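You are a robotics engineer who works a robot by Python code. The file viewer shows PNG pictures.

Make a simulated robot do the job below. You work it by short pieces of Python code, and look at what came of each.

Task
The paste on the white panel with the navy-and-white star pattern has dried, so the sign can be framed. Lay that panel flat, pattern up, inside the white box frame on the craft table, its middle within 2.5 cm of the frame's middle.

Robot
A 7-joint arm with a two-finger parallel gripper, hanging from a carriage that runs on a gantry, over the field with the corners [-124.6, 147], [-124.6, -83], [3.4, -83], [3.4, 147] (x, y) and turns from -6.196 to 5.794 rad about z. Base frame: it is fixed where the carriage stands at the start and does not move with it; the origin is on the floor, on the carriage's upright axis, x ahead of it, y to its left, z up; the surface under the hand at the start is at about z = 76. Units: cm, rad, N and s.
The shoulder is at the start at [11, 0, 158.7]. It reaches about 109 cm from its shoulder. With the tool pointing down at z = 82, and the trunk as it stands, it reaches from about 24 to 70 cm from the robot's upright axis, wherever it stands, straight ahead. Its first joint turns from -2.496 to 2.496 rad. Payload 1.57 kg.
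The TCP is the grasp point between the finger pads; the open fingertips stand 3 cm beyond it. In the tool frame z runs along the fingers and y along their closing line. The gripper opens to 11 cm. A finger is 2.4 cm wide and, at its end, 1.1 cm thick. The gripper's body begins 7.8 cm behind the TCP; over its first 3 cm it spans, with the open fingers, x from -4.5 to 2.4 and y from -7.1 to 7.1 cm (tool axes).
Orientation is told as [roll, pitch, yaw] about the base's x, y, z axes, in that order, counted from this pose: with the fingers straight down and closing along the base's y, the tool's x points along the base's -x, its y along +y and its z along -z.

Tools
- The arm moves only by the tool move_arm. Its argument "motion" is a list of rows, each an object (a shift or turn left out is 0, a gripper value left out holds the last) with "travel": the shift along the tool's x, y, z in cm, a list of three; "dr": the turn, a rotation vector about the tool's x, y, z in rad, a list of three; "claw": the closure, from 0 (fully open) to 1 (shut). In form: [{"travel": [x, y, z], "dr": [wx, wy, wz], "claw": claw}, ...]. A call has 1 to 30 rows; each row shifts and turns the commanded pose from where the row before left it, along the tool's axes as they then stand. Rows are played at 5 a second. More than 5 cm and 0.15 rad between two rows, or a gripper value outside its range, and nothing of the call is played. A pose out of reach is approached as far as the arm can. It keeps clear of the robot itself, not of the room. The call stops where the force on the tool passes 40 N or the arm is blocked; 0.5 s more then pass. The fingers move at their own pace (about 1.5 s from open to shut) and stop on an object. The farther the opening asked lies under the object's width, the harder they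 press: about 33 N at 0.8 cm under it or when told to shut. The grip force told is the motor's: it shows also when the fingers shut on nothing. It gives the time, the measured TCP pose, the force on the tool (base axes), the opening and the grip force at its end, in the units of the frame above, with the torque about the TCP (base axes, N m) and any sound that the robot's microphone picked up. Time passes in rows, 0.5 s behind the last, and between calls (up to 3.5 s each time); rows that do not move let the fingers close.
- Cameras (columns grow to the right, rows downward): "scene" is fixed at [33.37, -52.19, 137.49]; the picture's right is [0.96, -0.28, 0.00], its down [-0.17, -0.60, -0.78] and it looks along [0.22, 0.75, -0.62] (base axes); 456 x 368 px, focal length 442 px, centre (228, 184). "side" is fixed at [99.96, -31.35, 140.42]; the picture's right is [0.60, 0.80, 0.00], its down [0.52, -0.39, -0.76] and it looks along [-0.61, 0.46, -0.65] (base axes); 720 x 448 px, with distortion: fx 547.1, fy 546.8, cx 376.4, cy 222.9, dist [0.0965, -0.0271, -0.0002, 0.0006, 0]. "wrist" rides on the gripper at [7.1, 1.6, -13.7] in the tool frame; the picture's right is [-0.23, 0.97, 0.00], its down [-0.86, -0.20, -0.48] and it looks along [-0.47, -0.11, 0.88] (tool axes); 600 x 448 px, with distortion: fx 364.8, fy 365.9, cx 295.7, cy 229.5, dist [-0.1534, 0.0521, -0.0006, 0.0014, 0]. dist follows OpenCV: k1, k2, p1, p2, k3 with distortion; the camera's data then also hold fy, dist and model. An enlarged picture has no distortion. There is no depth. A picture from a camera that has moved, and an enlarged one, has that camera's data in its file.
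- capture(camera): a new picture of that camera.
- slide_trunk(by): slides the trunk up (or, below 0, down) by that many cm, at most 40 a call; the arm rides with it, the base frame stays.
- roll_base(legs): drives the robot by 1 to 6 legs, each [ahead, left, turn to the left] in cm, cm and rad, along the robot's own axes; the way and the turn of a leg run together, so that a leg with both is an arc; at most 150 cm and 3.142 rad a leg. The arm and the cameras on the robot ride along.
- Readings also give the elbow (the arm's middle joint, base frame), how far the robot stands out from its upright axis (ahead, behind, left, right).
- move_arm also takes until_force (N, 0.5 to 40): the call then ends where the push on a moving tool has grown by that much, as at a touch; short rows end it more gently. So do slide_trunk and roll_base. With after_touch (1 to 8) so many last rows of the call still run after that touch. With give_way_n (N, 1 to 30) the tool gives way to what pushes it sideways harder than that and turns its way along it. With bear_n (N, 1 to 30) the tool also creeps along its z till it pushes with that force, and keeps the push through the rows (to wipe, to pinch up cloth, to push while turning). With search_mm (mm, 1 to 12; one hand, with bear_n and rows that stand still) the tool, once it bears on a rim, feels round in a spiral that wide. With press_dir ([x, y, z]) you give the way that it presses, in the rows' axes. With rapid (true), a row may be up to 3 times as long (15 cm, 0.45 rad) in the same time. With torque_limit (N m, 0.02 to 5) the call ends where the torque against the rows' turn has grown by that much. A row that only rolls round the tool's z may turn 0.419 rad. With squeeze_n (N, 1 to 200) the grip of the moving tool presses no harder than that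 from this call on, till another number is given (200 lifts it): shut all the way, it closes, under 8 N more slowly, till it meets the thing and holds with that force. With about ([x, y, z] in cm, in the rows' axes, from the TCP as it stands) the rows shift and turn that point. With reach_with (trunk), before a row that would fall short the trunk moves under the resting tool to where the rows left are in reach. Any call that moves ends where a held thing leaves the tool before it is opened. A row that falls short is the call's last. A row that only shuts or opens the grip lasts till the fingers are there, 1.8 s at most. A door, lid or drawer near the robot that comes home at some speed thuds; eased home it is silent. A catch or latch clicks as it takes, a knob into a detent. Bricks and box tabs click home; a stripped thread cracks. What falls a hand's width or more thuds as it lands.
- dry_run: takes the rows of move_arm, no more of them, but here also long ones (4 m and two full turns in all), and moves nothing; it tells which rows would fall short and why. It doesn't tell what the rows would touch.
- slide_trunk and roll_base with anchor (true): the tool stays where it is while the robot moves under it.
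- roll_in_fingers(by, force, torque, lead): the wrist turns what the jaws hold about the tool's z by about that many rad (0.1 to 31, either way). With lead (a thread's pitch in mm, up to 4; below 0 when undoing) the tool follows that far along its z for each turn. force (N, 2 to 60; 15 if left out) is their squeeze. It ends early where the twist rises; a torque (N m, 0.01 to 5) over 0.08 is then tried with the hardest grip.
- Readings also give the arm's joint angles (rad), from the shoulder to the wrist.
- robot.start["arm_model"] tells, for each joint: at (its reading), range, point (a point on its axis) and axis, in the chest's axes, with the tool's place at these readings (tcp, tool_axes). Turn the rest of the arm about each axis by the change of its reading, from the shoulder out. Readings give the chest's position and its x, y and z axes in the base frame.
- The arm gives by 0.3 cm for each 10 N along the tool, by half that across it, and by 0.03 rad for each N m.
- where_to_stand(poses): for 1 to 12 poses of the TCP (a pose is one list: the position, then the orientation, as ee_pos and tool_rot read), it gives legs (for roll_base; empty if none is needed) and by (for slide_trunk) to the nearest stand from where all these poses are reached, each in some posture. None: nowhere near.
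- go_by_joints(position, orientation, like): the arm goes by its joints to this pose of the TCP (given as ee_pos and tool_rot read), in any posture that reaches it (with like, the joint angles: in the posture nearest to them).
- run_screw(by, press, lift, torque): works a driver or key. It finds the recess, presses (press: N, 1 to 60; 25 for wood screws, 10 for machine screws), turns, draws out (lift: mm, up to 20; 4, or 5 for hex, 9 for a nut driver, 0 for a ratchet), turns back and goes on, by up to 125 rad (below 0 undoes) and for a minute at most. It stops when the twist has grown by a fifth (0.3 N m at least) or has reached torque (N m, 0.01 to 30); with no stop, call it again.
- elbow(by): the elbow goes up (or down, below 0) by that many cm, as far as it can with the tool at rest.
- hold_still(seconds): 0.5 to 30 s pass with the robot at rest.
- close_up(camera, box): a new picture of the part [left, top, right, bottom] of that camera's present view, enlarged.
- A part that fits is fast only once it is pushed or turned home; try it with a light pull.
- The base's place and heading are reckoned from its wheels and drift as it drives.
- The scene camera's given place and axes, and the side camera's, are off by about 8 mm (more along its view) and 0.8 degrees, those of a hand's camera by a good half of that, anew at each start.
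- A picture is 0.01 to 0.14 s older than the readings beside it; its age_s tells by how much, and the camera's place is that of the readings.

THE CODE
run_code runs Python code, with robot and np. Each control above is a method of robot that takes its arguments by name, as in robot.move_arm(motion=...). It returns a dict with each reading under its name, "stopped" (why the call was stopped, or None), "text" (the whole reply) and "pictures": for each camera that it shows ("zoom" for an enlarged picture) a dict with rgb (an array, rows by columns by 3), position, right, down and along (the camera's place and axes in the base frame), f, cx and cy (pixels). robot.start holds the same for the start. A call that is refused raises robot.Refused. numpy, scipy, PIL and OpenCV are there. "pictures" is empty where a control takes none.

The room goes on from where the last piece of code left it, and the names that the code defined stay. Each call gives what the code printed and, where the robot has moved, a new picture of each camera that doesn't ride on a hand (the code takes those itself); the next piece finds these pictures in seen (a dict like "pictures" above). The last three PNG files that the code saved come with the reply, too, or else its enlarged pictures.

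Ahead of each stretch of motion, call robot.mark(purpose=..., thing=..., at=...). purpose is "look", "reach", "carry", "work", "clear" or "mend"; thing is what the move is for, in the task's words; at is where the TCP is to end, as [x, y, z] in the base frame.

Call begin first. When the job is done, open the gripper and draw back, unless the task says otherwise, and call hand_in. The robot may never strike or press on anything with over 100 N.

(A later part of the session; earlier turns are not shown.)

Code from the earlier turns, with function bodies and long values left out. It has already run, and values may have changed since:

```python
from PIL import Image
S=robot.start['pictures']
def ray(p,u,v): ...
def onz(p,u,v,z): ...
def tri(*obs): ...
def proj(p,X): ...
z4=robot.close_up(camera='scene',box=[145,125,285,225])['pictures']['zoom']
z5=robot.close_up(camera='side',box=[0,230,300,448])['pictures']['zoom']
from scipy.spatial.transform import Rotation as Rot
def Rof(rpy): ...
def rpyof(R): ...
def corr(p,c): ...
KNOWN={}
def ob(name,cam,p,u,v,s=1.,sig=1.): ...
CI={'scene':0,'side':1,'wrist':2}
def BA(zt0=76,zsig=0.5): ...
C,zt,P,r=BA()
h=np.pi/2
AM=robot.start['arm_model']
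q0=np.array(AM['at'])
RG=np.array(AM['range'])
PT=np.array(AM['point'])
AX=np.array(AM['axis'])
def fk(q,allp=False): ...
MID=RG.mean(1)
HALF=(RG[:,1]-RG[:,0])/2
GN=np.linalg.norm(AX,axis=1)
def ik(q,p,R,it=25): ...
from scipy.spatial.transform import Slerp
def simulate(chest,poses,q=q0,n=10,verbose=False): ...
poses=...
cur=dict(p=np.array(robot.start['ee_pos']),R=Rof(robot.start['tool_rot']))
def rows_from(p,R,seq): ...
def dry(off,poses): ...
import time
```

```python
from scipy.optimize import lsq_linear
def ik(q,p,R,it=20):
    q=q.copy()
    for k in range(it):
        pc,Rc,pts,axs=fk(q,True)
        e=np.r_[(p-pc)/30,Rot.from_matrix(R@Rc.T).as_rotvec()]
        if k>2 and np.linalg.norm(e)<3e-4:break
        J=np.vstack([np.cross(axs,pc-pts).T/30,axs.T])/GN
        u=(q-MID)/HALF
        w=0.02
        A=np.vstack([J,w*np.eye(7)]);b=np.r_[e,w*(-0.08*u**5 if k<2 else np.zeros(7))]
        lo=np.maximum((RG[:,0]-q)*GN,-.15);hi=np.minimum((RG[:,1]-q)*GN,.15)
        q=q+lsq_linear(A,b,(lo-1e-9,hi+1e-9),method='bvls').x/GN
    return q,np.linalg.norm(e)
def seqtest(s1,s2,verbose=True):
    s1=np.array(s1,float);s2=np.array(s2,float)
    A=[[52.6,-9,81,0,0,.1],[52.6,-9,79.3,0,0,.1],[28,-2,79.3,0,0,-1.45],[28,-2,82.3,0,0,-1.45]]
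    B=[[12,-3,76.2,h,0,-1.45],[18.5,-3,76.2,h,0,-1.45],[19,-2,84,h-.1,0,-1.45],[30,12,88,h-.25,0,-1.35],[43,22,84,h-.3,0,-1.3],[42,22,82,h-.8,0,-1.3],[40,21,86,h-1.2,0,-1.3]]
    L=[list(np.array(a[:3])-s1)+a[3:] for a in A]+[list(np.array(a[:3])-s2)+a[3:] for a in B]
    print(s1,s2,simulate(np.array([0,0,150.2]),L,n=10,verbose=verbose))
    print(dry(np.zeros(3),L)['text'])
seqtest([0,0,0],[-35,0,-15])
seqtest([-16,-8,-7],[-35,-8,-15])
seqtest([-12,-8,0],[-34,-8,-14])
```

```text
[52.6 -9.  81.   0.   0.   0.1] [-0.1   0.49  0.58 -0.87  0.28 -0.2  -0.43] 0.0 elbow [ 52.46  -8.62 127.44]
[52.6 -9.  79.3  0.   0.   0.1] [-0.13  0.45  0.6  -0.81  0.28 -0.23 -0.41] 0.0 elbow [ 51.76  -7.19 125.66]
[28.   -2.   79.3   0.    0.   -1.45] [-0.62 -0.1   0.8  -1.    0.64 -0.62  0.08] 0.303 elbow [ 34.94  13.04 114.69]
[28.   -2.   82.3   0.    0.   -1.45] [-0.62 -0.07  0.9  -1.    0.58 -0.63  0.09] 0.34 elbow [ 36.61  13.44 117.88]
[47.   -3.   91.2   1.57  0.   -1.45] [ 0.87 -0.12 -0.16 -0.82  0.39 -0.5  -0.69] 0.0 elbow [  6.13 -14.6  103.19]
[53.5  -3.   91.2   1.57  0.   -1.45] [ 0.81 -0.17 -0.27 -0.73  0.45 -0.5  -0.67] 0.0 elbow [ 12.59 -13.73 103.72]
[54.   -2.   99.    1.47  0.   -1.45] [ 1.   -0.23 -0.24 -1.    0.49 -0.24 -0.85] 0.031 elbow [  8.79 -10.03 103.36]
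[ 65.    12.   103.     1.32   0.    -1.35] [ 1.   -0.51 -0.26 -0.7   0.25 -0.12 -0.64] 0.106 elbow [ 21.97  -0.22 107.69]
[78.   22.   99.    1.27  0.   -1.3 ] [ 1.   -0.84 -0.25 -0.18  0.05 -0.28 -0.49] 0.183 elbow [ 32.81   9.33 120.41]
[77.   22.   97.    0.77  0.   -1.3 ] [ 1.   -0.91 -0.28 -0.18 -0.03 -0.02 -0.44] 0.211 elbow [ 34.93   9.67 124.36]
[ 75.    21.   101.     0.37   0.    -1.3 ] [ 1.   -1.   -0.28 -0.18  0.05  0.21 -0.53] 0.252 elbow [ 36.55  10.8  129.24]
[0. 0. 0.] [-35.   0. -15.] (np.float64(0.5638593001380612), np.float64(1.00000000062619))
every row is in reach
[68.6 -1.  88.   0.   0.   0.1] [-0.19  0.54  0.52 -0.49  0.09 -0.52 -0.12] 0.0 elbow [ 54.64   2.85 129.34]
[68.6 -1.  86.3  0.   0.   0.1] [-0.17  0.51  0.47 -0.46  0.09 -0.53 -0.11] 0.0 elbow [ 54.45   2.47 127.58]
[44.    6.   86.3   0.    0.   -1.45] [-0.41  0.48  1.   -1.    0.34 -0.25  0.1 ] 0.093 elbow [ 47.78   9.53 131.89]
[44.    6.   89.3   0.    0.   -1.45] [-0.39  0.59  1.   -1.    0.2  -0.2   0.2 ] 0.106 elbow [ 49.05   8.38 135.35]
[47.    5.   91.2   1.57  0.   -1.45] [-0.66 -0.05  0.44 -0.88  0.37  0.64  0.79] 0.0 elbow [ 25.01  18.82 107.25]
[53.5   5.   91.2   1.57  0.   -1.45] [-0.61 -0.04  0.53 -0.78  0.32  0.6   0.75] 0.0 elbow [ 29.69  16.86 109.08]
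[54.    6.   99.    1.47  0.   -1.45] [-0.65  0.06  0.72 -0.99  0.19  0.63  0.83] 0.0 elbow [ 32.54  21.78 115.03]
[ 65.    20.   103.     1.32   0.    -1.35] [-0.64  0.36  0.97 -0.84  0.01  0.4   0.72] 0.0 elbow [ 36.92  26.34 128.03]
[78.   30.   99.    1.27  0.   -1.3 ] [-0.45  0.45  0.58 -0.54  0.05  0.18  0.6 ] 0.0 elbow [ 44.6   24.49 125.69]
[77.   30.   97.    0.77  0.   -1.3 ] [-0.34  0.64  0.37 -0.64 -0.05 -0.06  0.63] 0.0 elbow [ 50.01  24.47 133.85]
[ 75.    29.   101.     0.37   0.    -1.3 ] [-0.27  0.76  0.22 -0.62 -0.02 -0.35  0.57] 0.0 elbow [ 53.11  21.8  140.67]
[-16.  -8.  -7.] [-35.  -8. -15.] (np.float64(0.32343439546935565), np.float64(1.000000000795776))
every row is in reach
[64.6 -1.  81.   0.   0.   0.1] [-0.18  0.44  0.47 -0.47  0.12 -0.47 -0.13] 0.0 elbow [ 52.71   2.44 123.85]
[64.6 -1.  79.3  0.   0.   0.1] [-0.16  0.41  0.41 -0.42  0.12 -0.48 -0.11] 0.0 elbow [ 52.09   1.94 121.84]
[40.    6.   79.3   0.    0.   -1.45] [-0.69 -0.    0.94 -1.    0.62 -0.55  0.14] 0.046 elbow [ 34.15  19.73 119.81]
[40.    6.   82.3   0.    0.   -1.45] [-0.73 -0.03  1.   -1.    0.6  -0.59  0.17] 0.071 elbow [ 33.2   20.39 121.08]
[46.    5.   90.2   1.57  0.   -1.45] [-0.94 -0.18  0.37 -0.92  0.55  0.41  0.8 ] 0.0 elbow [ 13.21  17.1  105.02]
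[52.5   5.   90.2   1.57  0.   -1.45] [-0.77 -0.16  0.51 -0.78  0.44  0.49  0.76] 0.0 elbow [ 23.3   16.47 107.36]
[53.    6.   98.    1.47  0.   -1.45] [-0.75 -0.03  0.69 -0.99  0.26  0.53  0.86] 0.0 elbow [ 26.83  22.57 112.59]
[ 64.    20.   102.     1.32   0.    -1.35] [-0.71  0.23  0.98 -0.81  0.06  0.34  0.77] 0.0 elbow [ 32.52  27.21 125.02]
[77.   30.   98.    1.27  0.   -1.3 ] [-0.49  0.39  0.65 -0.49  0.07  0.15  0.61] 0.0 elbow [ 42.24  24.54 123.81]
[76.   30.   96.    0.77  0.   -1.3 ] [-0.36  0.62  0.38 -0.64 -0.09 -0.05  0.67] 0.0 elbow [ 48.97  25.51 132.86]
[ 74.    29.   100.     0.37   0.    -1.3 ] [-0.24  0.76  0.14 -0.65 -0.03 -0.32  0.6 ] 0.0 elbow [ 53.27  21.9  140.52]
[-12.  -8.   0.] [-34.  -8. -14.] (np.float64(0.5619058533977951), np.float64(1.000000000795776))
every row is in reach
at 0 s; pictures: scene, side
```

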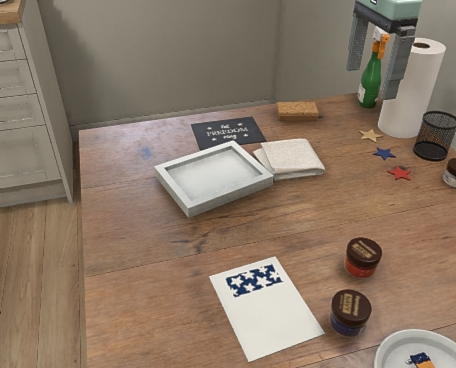

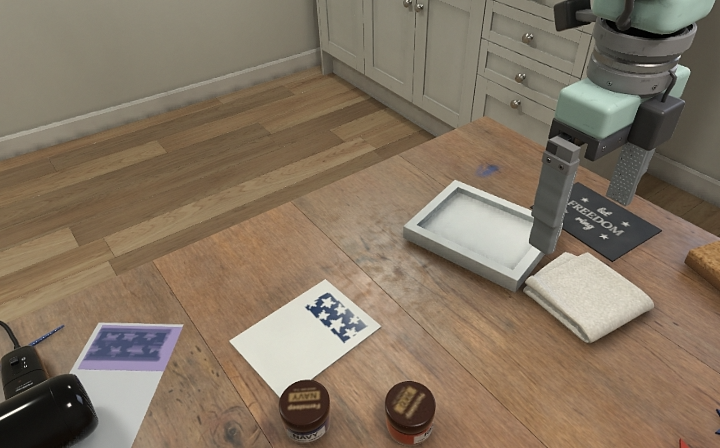

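```python
A=[[52.6,-9,81,0,0,.1],[52.6,-9,79.3,0,0,.1],[28,-2,79.3,0,0,-1.45],[28,-2,81.3,0,0,-1.45]]
for s1 in [[-14,-20,0],[-16,-20,0],[-18,-20,0],[-18,-20,-5],[-20,-20,-7],[-22,-20,-10],[-20,-15,-6],[-15,-15,0],[-24,-20,-15]]:
    L=[list(np.array(a[:3])-s1)+a[3:] for a in A]
    print(s1,simulate(np.array([0,0,150.2]),L,n=10,verbose=True))
```

```text
[66.6 11.  81.   0.   0.   0.1] [-0.21  0.42  0.31 -0.35  0.08 -0.54 -0.01] 0.0 elbow [ 51.69   9.96 121.96]
[66.6 11.  79.3  0.   0.   0.1] [-0.17  0.38  0.22 -0.27  0.06 -0.57  0.01] 0.0 elbow [ 50.68   8.84 119.25]
[42.   18.   79.3   0.    0.   -1.45] [-0.62  0.27  0.92 -0.95  0.51 -0.35  0.17] 0.0 elbow [ 37.58  23.9  124.54]
[42.   18.   81.3   0.    0.   -1.45] [-0.65  0.27  1.   -0.95  0.49 -0.38  0.2 ] 0.0 elbow [ 36.43  24.36 126.15]
[-14, -20, 0] (np.float64(2.0148619085836727e-05), np.float64(0.9957820159557087))
[68.6 11.  81.   0.   0.   0.1] [-0.14  0.38  0.13 -0.19  0.03 -0.63  0.02] 0.0 elbow [ 50.83   7.86 118.79]
[68.6 11.  79.3  0.   0.   0.1] [-0.09  0.37  0.01 -0.2  -0.   -0.61  0.03] 0.036 elbow [ 50.6    7.2  118.23]
[44.   18.   79.3   0.    0.   -1.45] [-0.13  0.47 -0.05 -0.97  0.3   0.02  0.31] 0.0 elbow [ 52.37  13.36 123.67]
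[44.   18.   81.3   0.    0.   -1.45] [-0.12  0.51 -0.07 -1.    0.28  0.02  0.34] 0.0 elbow [ 53.02  14.   125.53]
[-16, -20, 0] (np.float64(0.03567219202577557), np.float64(0.9993473729504941))
[70.6 11.  81.   0.   0.   0.1] [-0.14  0.4   0.14 -0.21  0.04 -0.62  0.02] 0.046 elbow [ 51.44   7.79 119.69]
[70.6 11.  79.3  0.   0.   0.1] [-0.14  0.38  0.14 -0.21  0.04 -0.6   0.02] 0.074 elbow [ 50.91   7.69 118.89]
[46.   18.   79.3   0.    0.   -1.45] [-0.49  0.38  0.79 -0.89  0.43 -0.27  0.2 ] 0.0 elbow [ 43.59  20.73 125.46]
[46.   18.   81.3   0.    0.   -1.45] [-0.53  0.39  0.88 -0.89  0.4  -0.29  0.23] 0.0 elbow [ 42.54  21.37 127.24]
[-18, -20, 0] (np.float64(0.0740273362405666), np.float64(0.8942373422015683))
[70.6 11.  86.   0.   0.   0.1] [-0.19  0.48  0.28 -0.33  0.06 -0.6  -0.  ] 0.0 elbow [ 53.54   9.5  124.86]
[70.6 11.  84.3  0.   0.   0.1] [-0.15  0.44  0.17 -0.25  0.04 -0.63  0.02] 0.0 elbow [ 52.72   8.38 122.06]
[46.   18.   84.3   0.    0.   -1.45] [-0.53  0.46  0.95 -0.93  0.36 -0.27  0.22] 0.0 elbow [ 43.45  20.6  130.46]
[46.   18.   86.3   0.    0.   -1.45] [-0.53  0.5   0.99 -0.94  0.31 -0.26  0.24] 0.0 elbow [ 43.66  20.13 132.53]
[-18, -20, -5] (np.float64(0.0001324135821505249), np.float64(0.9916411177816429))
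[72.6 11.  88.   0.   0.   0.1] [-0.16  0.49  0.21 -0.27  0.04 -0.65  0.01] 0.0 elbow [ 54.06   8.7  124.96]
[72.6 11.  86.3  0.   0.   0.1] [-0.11  0.45  0.07 -0.19  0.02 -0.68  0.03] 0.011 elbow [ 53.15   7.5  122.23]
[48.   18.   86.3   0.    0.   -1.45] [-0.48  0.54  0.9  -0.92  0.26 -0.24  0.28] 0.0 elbow [ 45.99  19.39 132.62]
[48.   18.   88.3   0.    0.   -1.45] [-0.47  0.59  0.91 -0.94  0.22 -0.23  0.3 ] 0.0 elbow [ 46.64  18.8  134.69]
[-20, -20, -7] (np.float64(0.011160436167939413), np.float64(0.9351337371466808))
[74.6 11.  91.   0.   0.   0.1] [-0.13  0.51  0.14 -0.22  0.03 -0.71  0.02] 0.0 elbow [ 54.75   8.06 125.82]
[74.6 11.  89.3  0.   0.   0.1] [-0.08  0.46  0.01 -0.13  0.   -0.74  0.03] 0.024 elbow [ 53.49   6.91 122.68]
[50.   18.   89.3   0.    0.   -1.45] [-0.03 -0.04 -0.69  0.56 -0.32 -0.96  0.46] 0.0 elbow [ 26.91  19.61 112.52]
[50.   18.   91.3   0.    0.   -1.45] [ 0.01 -0.05 -0.84  0.52 -0.38 -0.92  0.44] 0.0 elbow [ 27.11  20.91 116.4 ]
[-22, -20, -10] (np.float64(0.024096206689841887), np.float64(1.000000000489712))
[72.6  6.  87.   0.   0.   0.1] [-0.13  0.48  0.23 -0.27  0.05 -0.64 -0.02] 0.0 elbow [ 54.28   5.35 124.43]
[72.6  6.  85.3  0.   0.   0.1] [-0.07  0.44  0.05 -0.19  0.01 -0.67  0.  ] 0.007 elbow [ 53.29   3.98 121.63]
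[48.   13.   85.3   0.    0.   -1.45] [-0.46  0.48  0.96 -0.95  0.35 -0.25  0.16] 0.0 elbow [ 46.41  15.29 131.58]
[48.   13.   87.3   0.    0.   -1.45] [-0.46  0.53  1.   -0.96  0.3  -0.24  0.19] 0.0 elbow [ 46.66  14.64 133.65]
[-20, -15, -6] (np.float64(0.007151716337350978), np.float64(1.000000000795776))
[67.6  6.  81.   0.   0.   0.1] [-0.17  0.42  0.31 -0.34  0.08 -0.55 -0.04] 0.0 elbow [ 52.27   6.17 121.64]
[67.6  6.  79.3  0.   0.   0.1] [-0.13  0.37  0.2  -0.25  0.05 -0.58 -0.01] 0.0 elbow [ 51.1    5.02 118.8 ]
[43.   13.   79.3   0.    0.   -1.45] [-0.59  0.24  0.94 -0.98  0.54 -0.38  0.11] 0.0 elbow [ 39.23  20.66 124.11]
[43.   13.   81.3   0.    0.   -1.45] [-0.6   0.27  1.   -1.    0.52 -0.37  0.11] 0.001 elbow [ 39.52  20.53 126.18]
[-15, -15, 0] (np.float64(0.0012681768619379969), np.float64(1.000000000795776))
[76.6 11.  96.   0.   0.   0.1] [-0.13  0.58  0.16 -0.25  0.02 -0.73  0.01] 0.0 elbow [ 56.1    8.3  129.69]
[76.6 11.  94.3  0.   0.   0.1] [-0.09  0.51  0.03 -0.12  0.01 -0.79  0.03] 0.012 elbow [ 54.87   7.   125.51]
[52.   18.   94.3   0.    0.   -1.45] [-0.41 -0.06  1.    0.48  0.44 -0.89  0.83] 0.0 elbow [ 40.66  -1.93 120.82]
[52.   18.   96.3   0.    0.   -1.45] [-0.38 -0.01  0.96  0.54  0.44 -0.95  0.85] 0.0 elbow [ 41.22  -2.49 120.08]
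[-24, -20, -15] (np.float64(0.011738795347904927), np.float64(1.000000000795776))
at 0 s; pictures: none, as the robot has not moved
```

```python
def upd(r,show=True):
    global last
    last=r;cur['p']=np.array(r['ee_pos'],float);cur['R']=Rof(r['tool_rot'])
    if show: print(r['text'])
    return r
from scipy.interpolate import CubicSpline
def ease(s): return s*s*(3-2*s)
def bez(pts,s):
    pts=[np.array(p,float) for p in pts]
    while len(pts)>1: pts=[a+(b-a)*s for a,b in zip(pts[:-1],pts[1:])]
    return pts[0]
def path(ctrl,R1,n,claw=None,rs=(0,1),p0=None,Rs=None,mix=0.7):
    p0=cur['p'] if p0 is None else p0;Rs=cur['R'] if Rs is None else Rs
    sl=Slerp([0,1],Rot.from_matrix([Rs,R1]));seq=[]
    E=lambda t:mix*ease(t)+(1-mix)*t
    for t in np.linspace(0,1,n+1)[1:]:
        tr=np.clip((t-rs[0])/(rs[1]-rs[0]),0,1)
        seq.append((bez([p0]+list(ctrl),E(t)),sl(np.clip(E(tr),0,1)).as_matrix(),claw))
    return seq
def play(seq,show=True,**kw):
    return upd(robot.move_arm(motion=rows_from(cur['p'],cur['R'],seq),**kw),show)
def save(p,name,s=1):
    im=Image.fromarray(p['rgb'])
    if s!=1: im=im.resize((im.width*s,im.height*s),Image.BICUBIC)
    im.save(name)
def wrist(name='w.png',s=2):
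    p=robot.capture(camera='wrist')['pictures']['wrist'];save(p,name,s);return p
def zoom(cam,box,name,s=2):
    p=robot.close_up(camera=cam,box=[int(b) for b in box])['pictures']['zoom'];save(p,name,s);return p
pc=np.mean([P[k] for k in ['pA','pB','pC','pD']],0);print(pc)
yaw1=np.radians(95.6)
robot.mark(purpose='reach',thing='white panel with the star pattern',at=[52.6,-8.9,79.3])
upd(robot.roll_base(legs=[[-14,-20,0]]))
L=[([52.6,-8.9,81],Rof([0,0,yaw1])),([52.6,-8.9,79],Rof([0,0,yaw1])),([40.5,-5.5,79],Rof([0,0,.85])),([28.4,-2,79],Rof([0,0,0.05])),([28.4,-2,82],Rof([0,0,0.05]))]
print(robot.dry_run(motion=rows_from(cur['p'],cur['R'],L))['text'])
pw1=wrist()
```

```text
[52.61 -8.96 76.27]
time_s: 1.9
ee_pos: [63.96, -9.04, 107.24]
tool_rot: [0.0, 0.0, 0.001]
force: [-0.5, 0.2, 0.1]
torque: [0.01, 0.0, 0.0]
opening: 11.0
grip_force: 0.0
joint angles: [-0.487, 0.508, 0.222, 0.009, 0.021, -0.52, 0.044]
elbow: [42.6, -9.99, 139.89]
trunk travel left (down, up): [-52.1, 7.4]
robot x, y, heading: [-14.15, -20.06, 0.002]
stands out: [83.4, 14.0, 18.0, 10.3]
chest position: [-14.06, -20.11, 150.29]
chest axes: [[1.0, 0.0017, 0.0], [-0.0017, 1.0, 0.0], [0.0, 0.0, 1.0]]
every row is in reach
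at 2 s; pictures: scene, side, w.png
```

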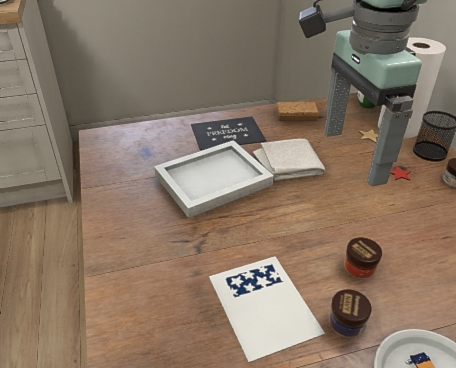

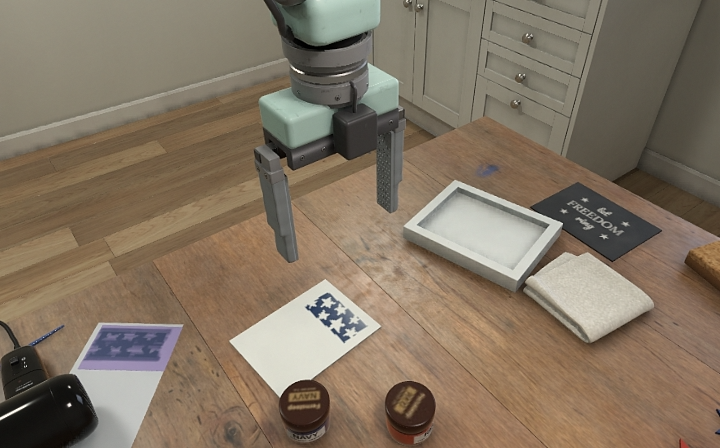

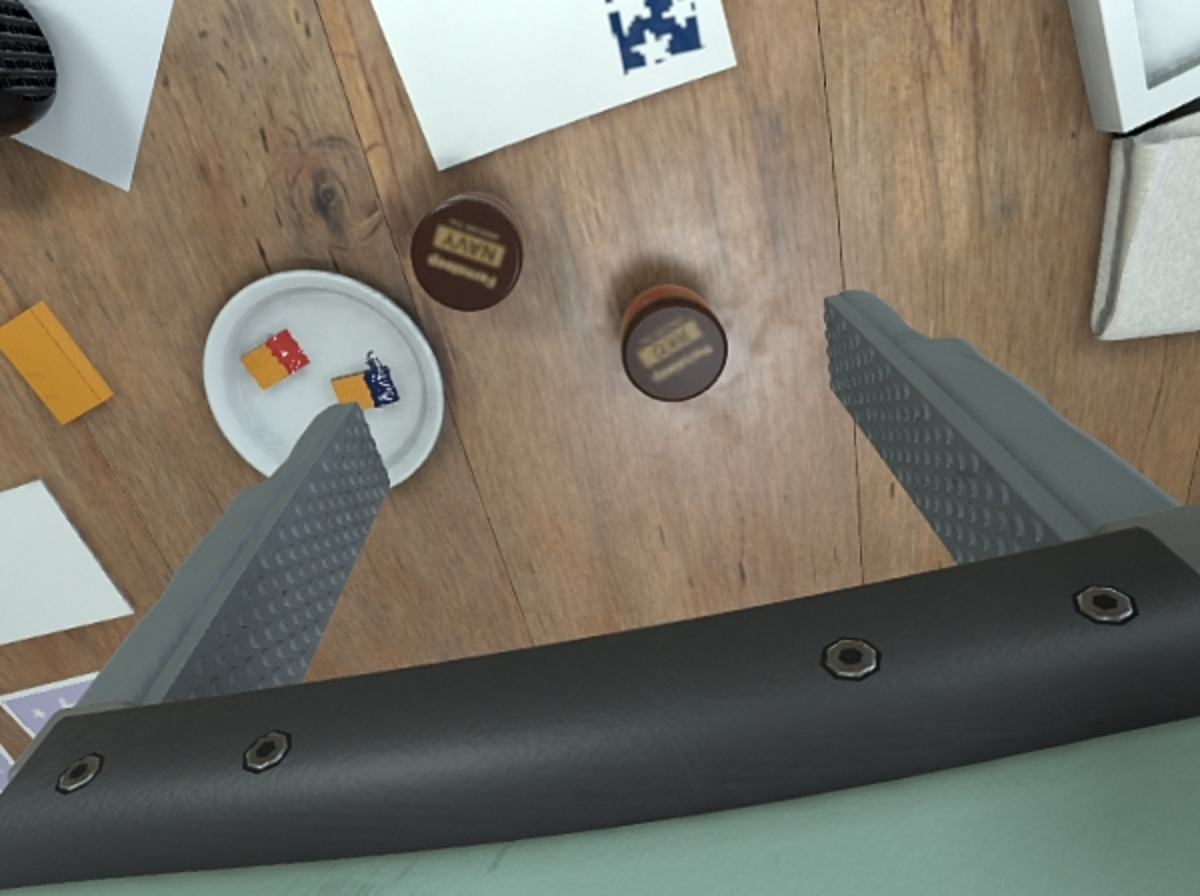

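```python
ob('pB','wrist',pw1,737,65,2,1);ob('pC','wrist',pw1,440,170,2,1);ob('oC','wrist',pw1,1124,133,2,1.5);ob('iC','wrist',pw1,1147,90,2,1.5)
cw=corr(pw1,C[2]);print(onz(cw,368.2,32.2,76.3),onz(cw,219.8,84.8,76.3),onz(cw,561.8,66.2,78.65))
pose1=(cur['p'].copy(),cur['R'].copy())
zf_side=zoom('side',[392,175,572,297],'a.png')
zg1_side=zoom('side',[250,160,430,275],'x1.png');zg1_scene=zoom('scene',[305,100,425,197],'x2.png')
a=Image.new('RGB',(1440,900+736));a.paste(Image.open('x1.png'),(0,0));a.paste(Image.open('x2.png'),(0,900));a.save('b.png');save(zf_side,'a.png',2)
play(path([[53.5,-8.96,94],[52.6,-8.96,80.6]],Rof([0,0,yaw1]),17,claw=0.2))
pw2=wrist()
```

```text
[58.36  0.33 76.3 ] [ 60.07 -17.17  76.3 ] [65.7  21.09 78.65]
time_s: 5.8
ee_pos: [52.53, -9.09, 80.8]
tool_rot: [0.001, 0.002, 1.67]
force: [-0.2, -0.1, -0.3]
torque: [-0.04, -0.01, 0.02]
opening: 8.79
grip_force: 0.0
joint angles: [-0.436, 0.415, 0.147, -0.105, 0.122, -0.281, -1.592]
elbow: [38.25, -9.95, 124.28]
joints allow a turn about the tool's z of: [4.538, -1.571]
trunk travel left (down, up): [-52.1, 7.4]
robot x, y, heading: [-14.17, -20.11, 0.002]
stands out: [72.8, 14.0, 15.9, 10.1]
chest position: [-14.08, -20.15, 150.31]
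chest axes: [[1.0, 0.0017, 0.0001], [-0.0017, 1.0, 0.0], [-0.0001, 0.0, 1.0]]
at 6 s; pictures: scene, side, b.png, a.png, w.png
```

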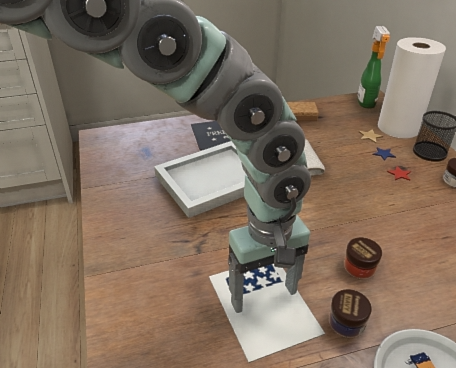

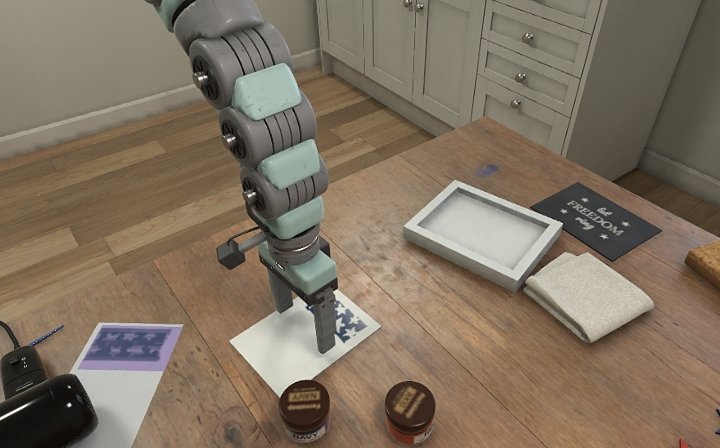

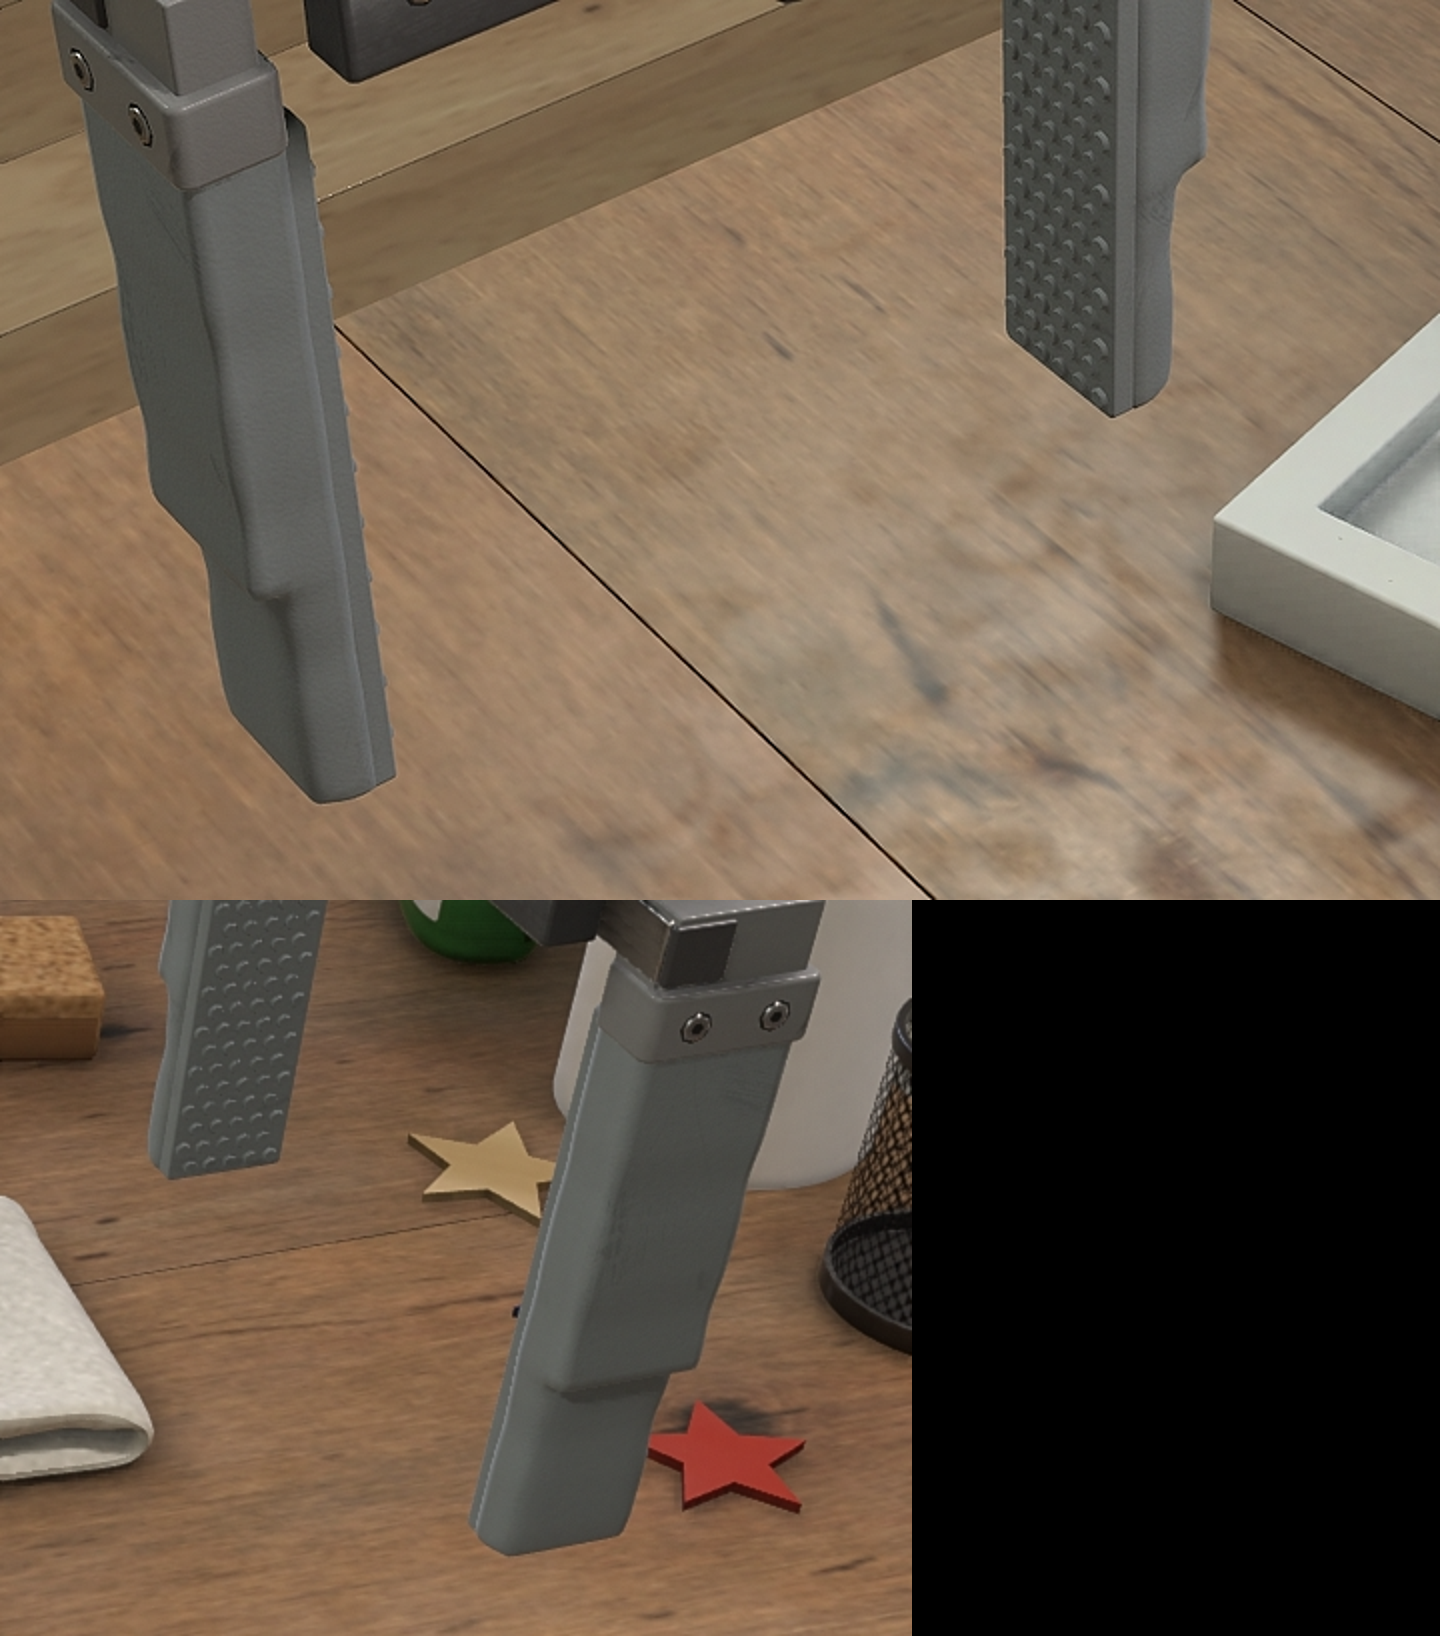

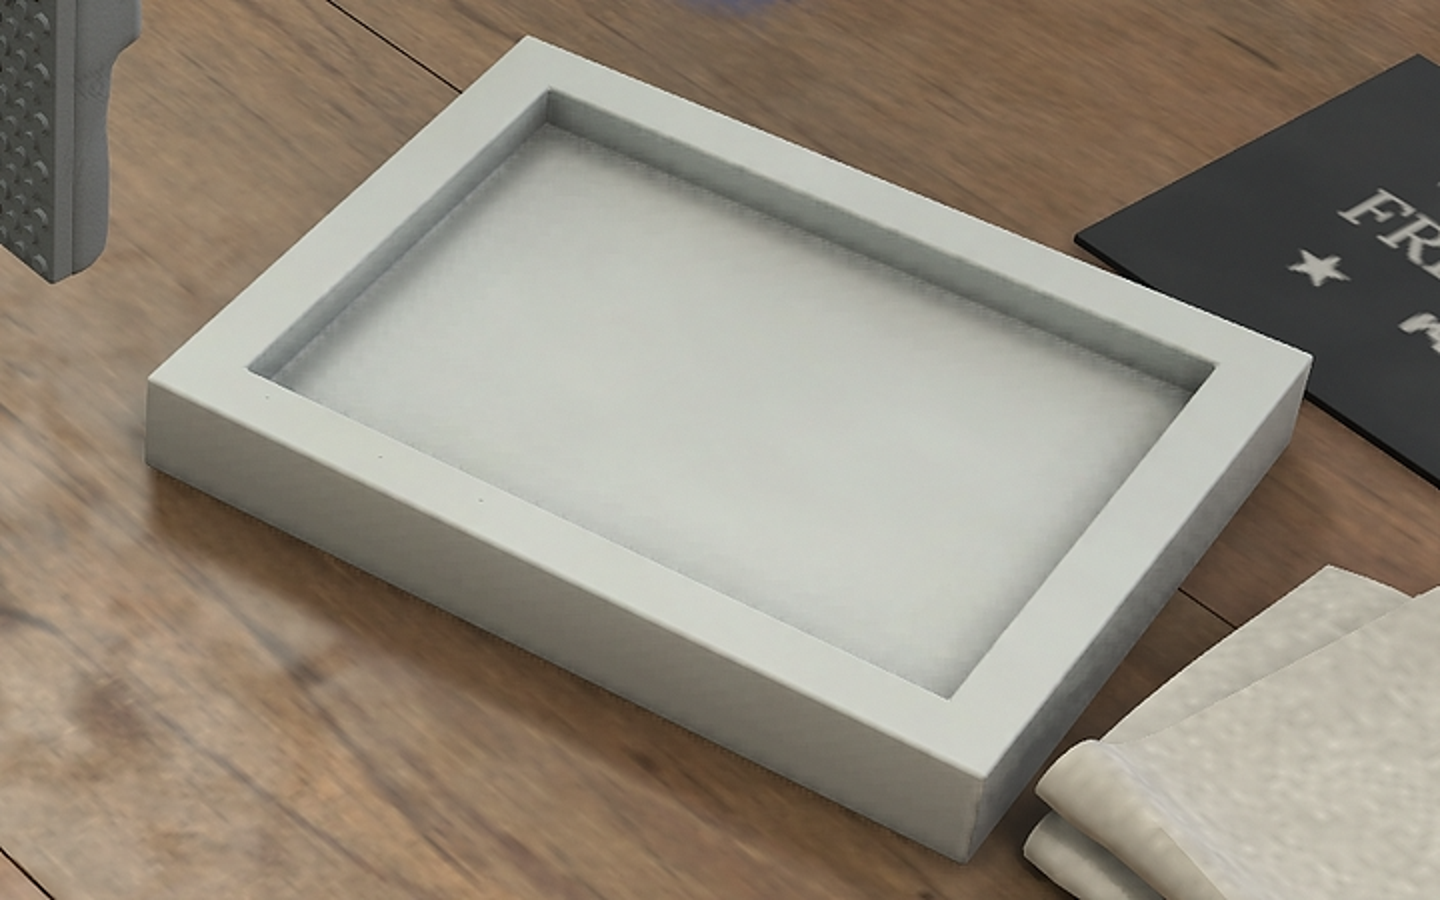

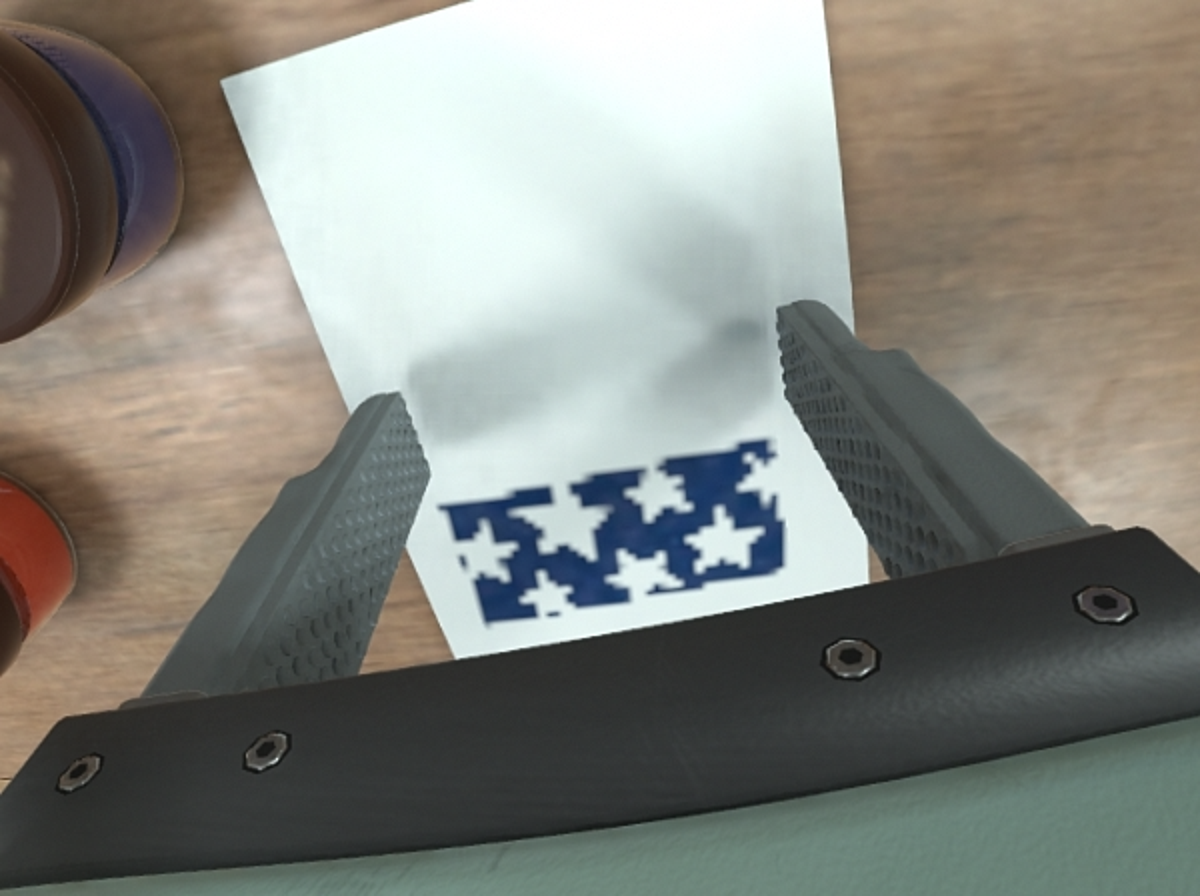

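```python
upd(robot.move_arm(motion=[{'travel':[0,0,d]} for d in [.4,.4,.3,.2,.15,.15,.15,.15,.15,.15,.15,.15]],until_force=3))
ztouch=cur['p'][2]
if last['stopped']:
    pS=cur['p'].copy();RS=cur['R'].copy()
    pE=np.array([28.4,-2,pS[2]]);yawE=0.07
    robot.mark(purpose='work',thing='white panel with the star pattern',at=[float(x) for x in pE])
    def slide_seq(s0,s1,n):
        out=[]
        for t in np.linspace(0,1,n+1):
            s=s0+(s1-s0)*(0.5*ease(t)+0.5*t)
            out.append((pS+(pE-pS)*s,Rof([0,0,yaw1+(yawE-yaw1)*s])))
        return out
    sq=slide_seq(0,.2,6)
    upd(robot.move_arm(motion=rows_from(*sq[0],sq[1:]),bear_n=7))
    pw3=wrist()
```

```text
time_s: 7.5
ee_pos: [52.52, -9.0, 79.34]
tool_rot: [0.001, 0.002, 1.67]
force: [-0.5, 0.1, 1.5]
torque: [-0.01, -0.02, 0.01]
opening: 8.79
grip_force: 0.0
joint angles: [-0.421, 0.382, 0.131, -0.061, 0.134, -0.307, -1.569]
elbow: [37.0, -10.44, 121.56]
joints allow a turn about the tool's z of: [4.538, -1.571]
trunk travel left (down, up): [-52.1, 7.4]
robot x, y, heading: [-14.17, -20.11, 0.002]
stands out: [72.7, 14.0, 15.9, 10.0]
chest position: [-14.08, -20.16, 150.31]
chest axes: [[1.0, 0.0016, 0.0], [-0.0016, 1.0, 0.0], [0.0, 0.0, 1.0]]
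stopped in row 6: the force on the tool changed by as much as was asked; the commanded pose now lies on the row's line, as far along as the tool got
time_s: 9.3
ee_pos: [48.0, -7.78, 79.36]
tool_rot: [-0.002, -0.002, 1.351]
force: [2.3, -2.5, 9.0]
torque: [0.01, 0.1, 0.15]
opening: 8.76
grip_force: 0.1
joint angles: [-0.534, 0.45, 0.19, -0.199, 0.152, -0.192, -1.319]
elbow: [37.65, -7.88, 125.15]
joints allow a turn about the tool's z of: [4.363, -2.094]
trunk travel left (down, up): [-52.1, 7.4]
robot x, y, heading: [-14.17, -20.11, 0.002]
stands out: [68.2, 13.9, 17.6, 10.4]
chest position: [-13.99, -20.18, 150.2]
chest axes: [[1.0, 0.0016, 0.001], [-0.0016, 1.0, -0.0001], [-0.001, 0.0001, 1.0]]
at 9 s; pictures: scene, side, w.png
```

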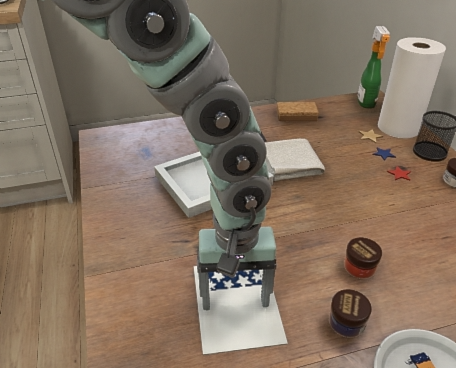

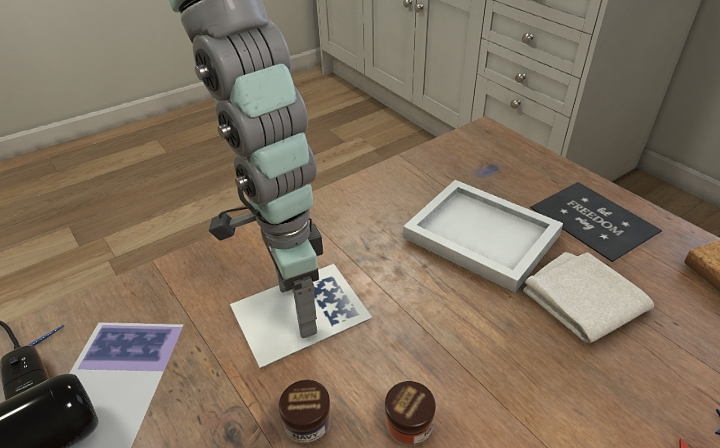

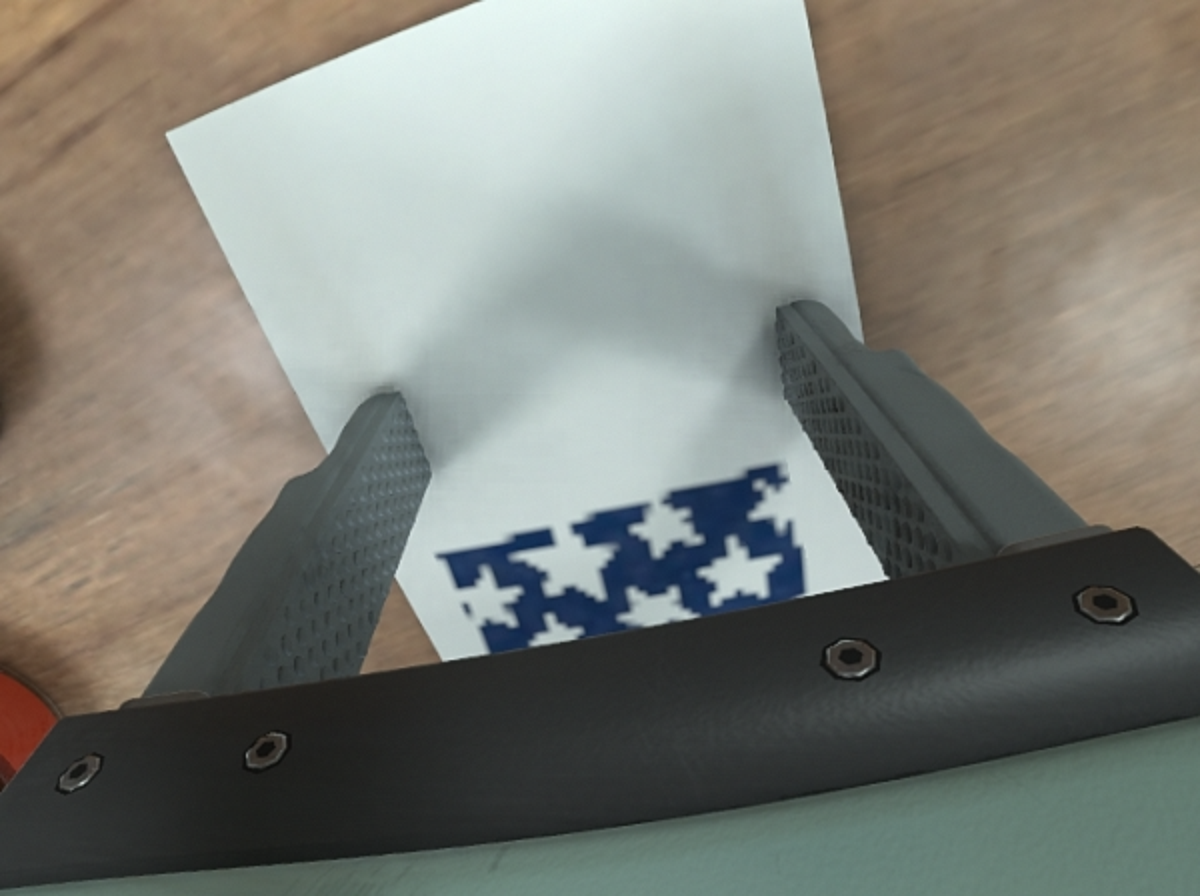

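```python
p1_,R1_=pose1
for n,l in dict(u1=(1.2,5.5,3),u2=(-1.2,5.5,3),u3=(1.2,-5.5,3),u4=(-1.2,-5.5,3)).items(): KNOWN[n]=tuple(p1_+R1_@np.array(l))
ob('u1','side',zg1_side,1006,331,2,2.5);ob('u2','side',zg1_side,1113,417,2,2.5);ob('u4','side',zg1_side,396,775,2,2.5)
ob('u1','scene',zg1_scene,173,1179-900,2,2);ob('u2','scene',zg1_scene,278,1162-900,2,2);ob('u3','scene',zg1_scene,469,1523-900,2,2)
ob('pC','wrist',pw2,220,80,2,1.5)
for n,uv in dict(oA=(527,35),oB=(148,378),oC=(984,779),oD=(1313,356),iA=(549,88),iB=(246,368),iC=(949,699),iD=(1218,364),bB=(146,461),bC=(966,864),fA=(548,122)).items(): ob(n,'side',zf_side,*uv,2,1)
ob('oD','scene',z4,577,143,2,1.5);ob('iD','scene',z4,562,176,2,1.5)
C,zt,P,r=BA(ztouch-3.3,0.08)
print(np.degrees(C[:,:3]),C[:,3:],zt,np.abs(r).max())
for k in P: print(k,P[k])
d=lambda a,b:(round(float(np.linalg.norm(P[a]-P[b])),2),round(float(np.degrees(np.arctan2(*(P[b]-P[a])[[1,0]]))),1))
print('panel',d('pA','pB'),d('pD','pC'),d('pD','pA'),d('pC','pB'));print('well',d('iB','iA'),d('iC','iD'),d('iB','iC'),d('iA','iD'))
def W(p,u,v,z,cam='wrist',s=2): return onz(corr(p,C[CI[cam]]),(u+.5)/s-.5,(v+.5)/s-.5,z)
pts=[W(pw3,*uv,zt+.3) for uv in [(165,133),(482,0),(441,660),(805,0),(863,340)]]
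for x in pts: print(x,cur['R'].T@(x-cur['p']))
print(np.degrees(np.arctan2(*(pts[2]-pts[0])[[1,0]])),np.degrees(last['tool_rot'][2]))
print('edge',[W(zg1_side,*uv,zt,'side') for uv in [(0,465),(335,318),(1000,32)]],[W(S['scene'],*uv,zt,'scene',1) for uv in [(79,130),(82,250),(86,367)]])
print('other panel',[W(z5,*uv,zt,'side',1) for uv in [(194,190),(363,195)]])
```

```text
[[ 0.28  0.19 -0.17]
 [ 0.06 -0.14  0.62]
 [ 0.02  0.1   0.06]] [[ 0.28 -0.82 -0.1 ]
 [-0.13 -0.32  0.39]
 [-0.17 -0.04  1.13]] 76.00456651821102 1.8809070348603238
bB [45.   15.67 76.03]
bC [65.67 21.29 76.02]
fA [42.77 30.79 77.74]
iA [42.55 30.9  78.68]
iB [46.22 17.6  78.77]
iC [63.64 22.41 78.68]
iD [60.05 35.64 78.71]
oA [40.56 32.05 78.7 ]
oB [45.01 15.63 78.7 ]
oC [65.68 21.2  78.68]
oD [61.24 37.6  78.73]
pA [45.23 -0.83 76.28]
pB [58.35  0.4  76.31]
pC [ 60.05 -17.11  76.3 ]
pD [ 46.93 -18.39  76.27]
panel (13.18, 5.4) (13.19, 5.6) (17.64, 95.5) (17.59, 95.6)
well (13.8, 105.4) (13.71, 105.2) (18.07, 15.4) (18.14, 15.1)
[ 53.57 -17.    76.3 ] [ 7.79 -7.44  3.05]
[ 46.46 -15.99  76.3 ] [ 8.36 -0.28  3.04]
[55.76 -2.01 76.3 ] [-7.32 -6.31  3.08]
[ 40.87 -13.36  76.3 ] [7.01 5.75 3.03]
[41.91 -6.23 76.3 ] [-0.18  6.28  3.04]
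81.69207141383811 77.40659812217422
edge [array([23.6 , -3.54, 76.  ]), array([23.61,  5.54, 76.  ]), array([23.86, 25.82, 76.  ])] [array([23.86, 58.01, 76.  ]), array([23.44, 12.29, 76.  ]), array([ 23.37, -12.39,  76.  ])]
other panel [array([ 31.69, -31.77,  76.  ]), array([ 39.65, -22.29,  76.  ])]
at 9 s; pictures: none, as the robot has not moved
```

```python
pS2,RS2=sq[-1];yS2=yaw1+(yawE-yaw1)*.2
pE2=np.array([27.85,-2,pS2[2]]);yE2=0.0
robot.mark(purpose='work',thing='white panel with the star pattern',at=[float(x) for x in pE2])
sq2=[]
for t in np.linspace(0,1,21):
    s=.5*ease(t)+.5*t
    sq2.append((pS2+(pE2-pS2)*s,Rof([0,0,yS2+(yE2-yS2)*s])))
rows=rows_from(*sq2[0],sq2[1:])
dr=robot.dry_run(motion=rows)['text'];print(dr)
if 'every row' in dr:
    upd(robot.move_arm(motion=rows,bear_n=10))
    pw4=wrist()
```

```text
every row is in reach
time_s: 12.6
ee_pos: [33.11, -3.38, 79.17]
tool_rot: [-0.001, -0.003, 0.336]
force: [3.8, -0.5, 13.0]
torque: [-0.18, -0.06, 0.21]
opening: 8.84
grip_force: 0.4
joint angles: [-1.381, 0.463, 0.637, -0.295, 0.492, -0.126, -0.682]
elbow: [26.13, -1.04, 126.78]
out of reach, approached as far as the arm can: row 15 (row 15: joint 3, 4 at its end (1 is at the shoulder); short by 0.8 cm and 0.052 rad)
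joints allow a turn about the tool's z of: [3.665, -2.269]
trunk travel left (down, up): [-52.1, 7.4]
robot x, y, heading: [-14.17, -20.11, 0.002]
stands out: [52.8, 13.9, 26.4, 10.0]
chest position: [-13.99, -20.16, 150.21]
chest axes: [[1.0, 0.0016, 0.0011], [-0.0016, 1.0, 0.0001], [-0.0011, -0.0001, 1.0]]
at 13 s; pictures: scene, side, w.png
```

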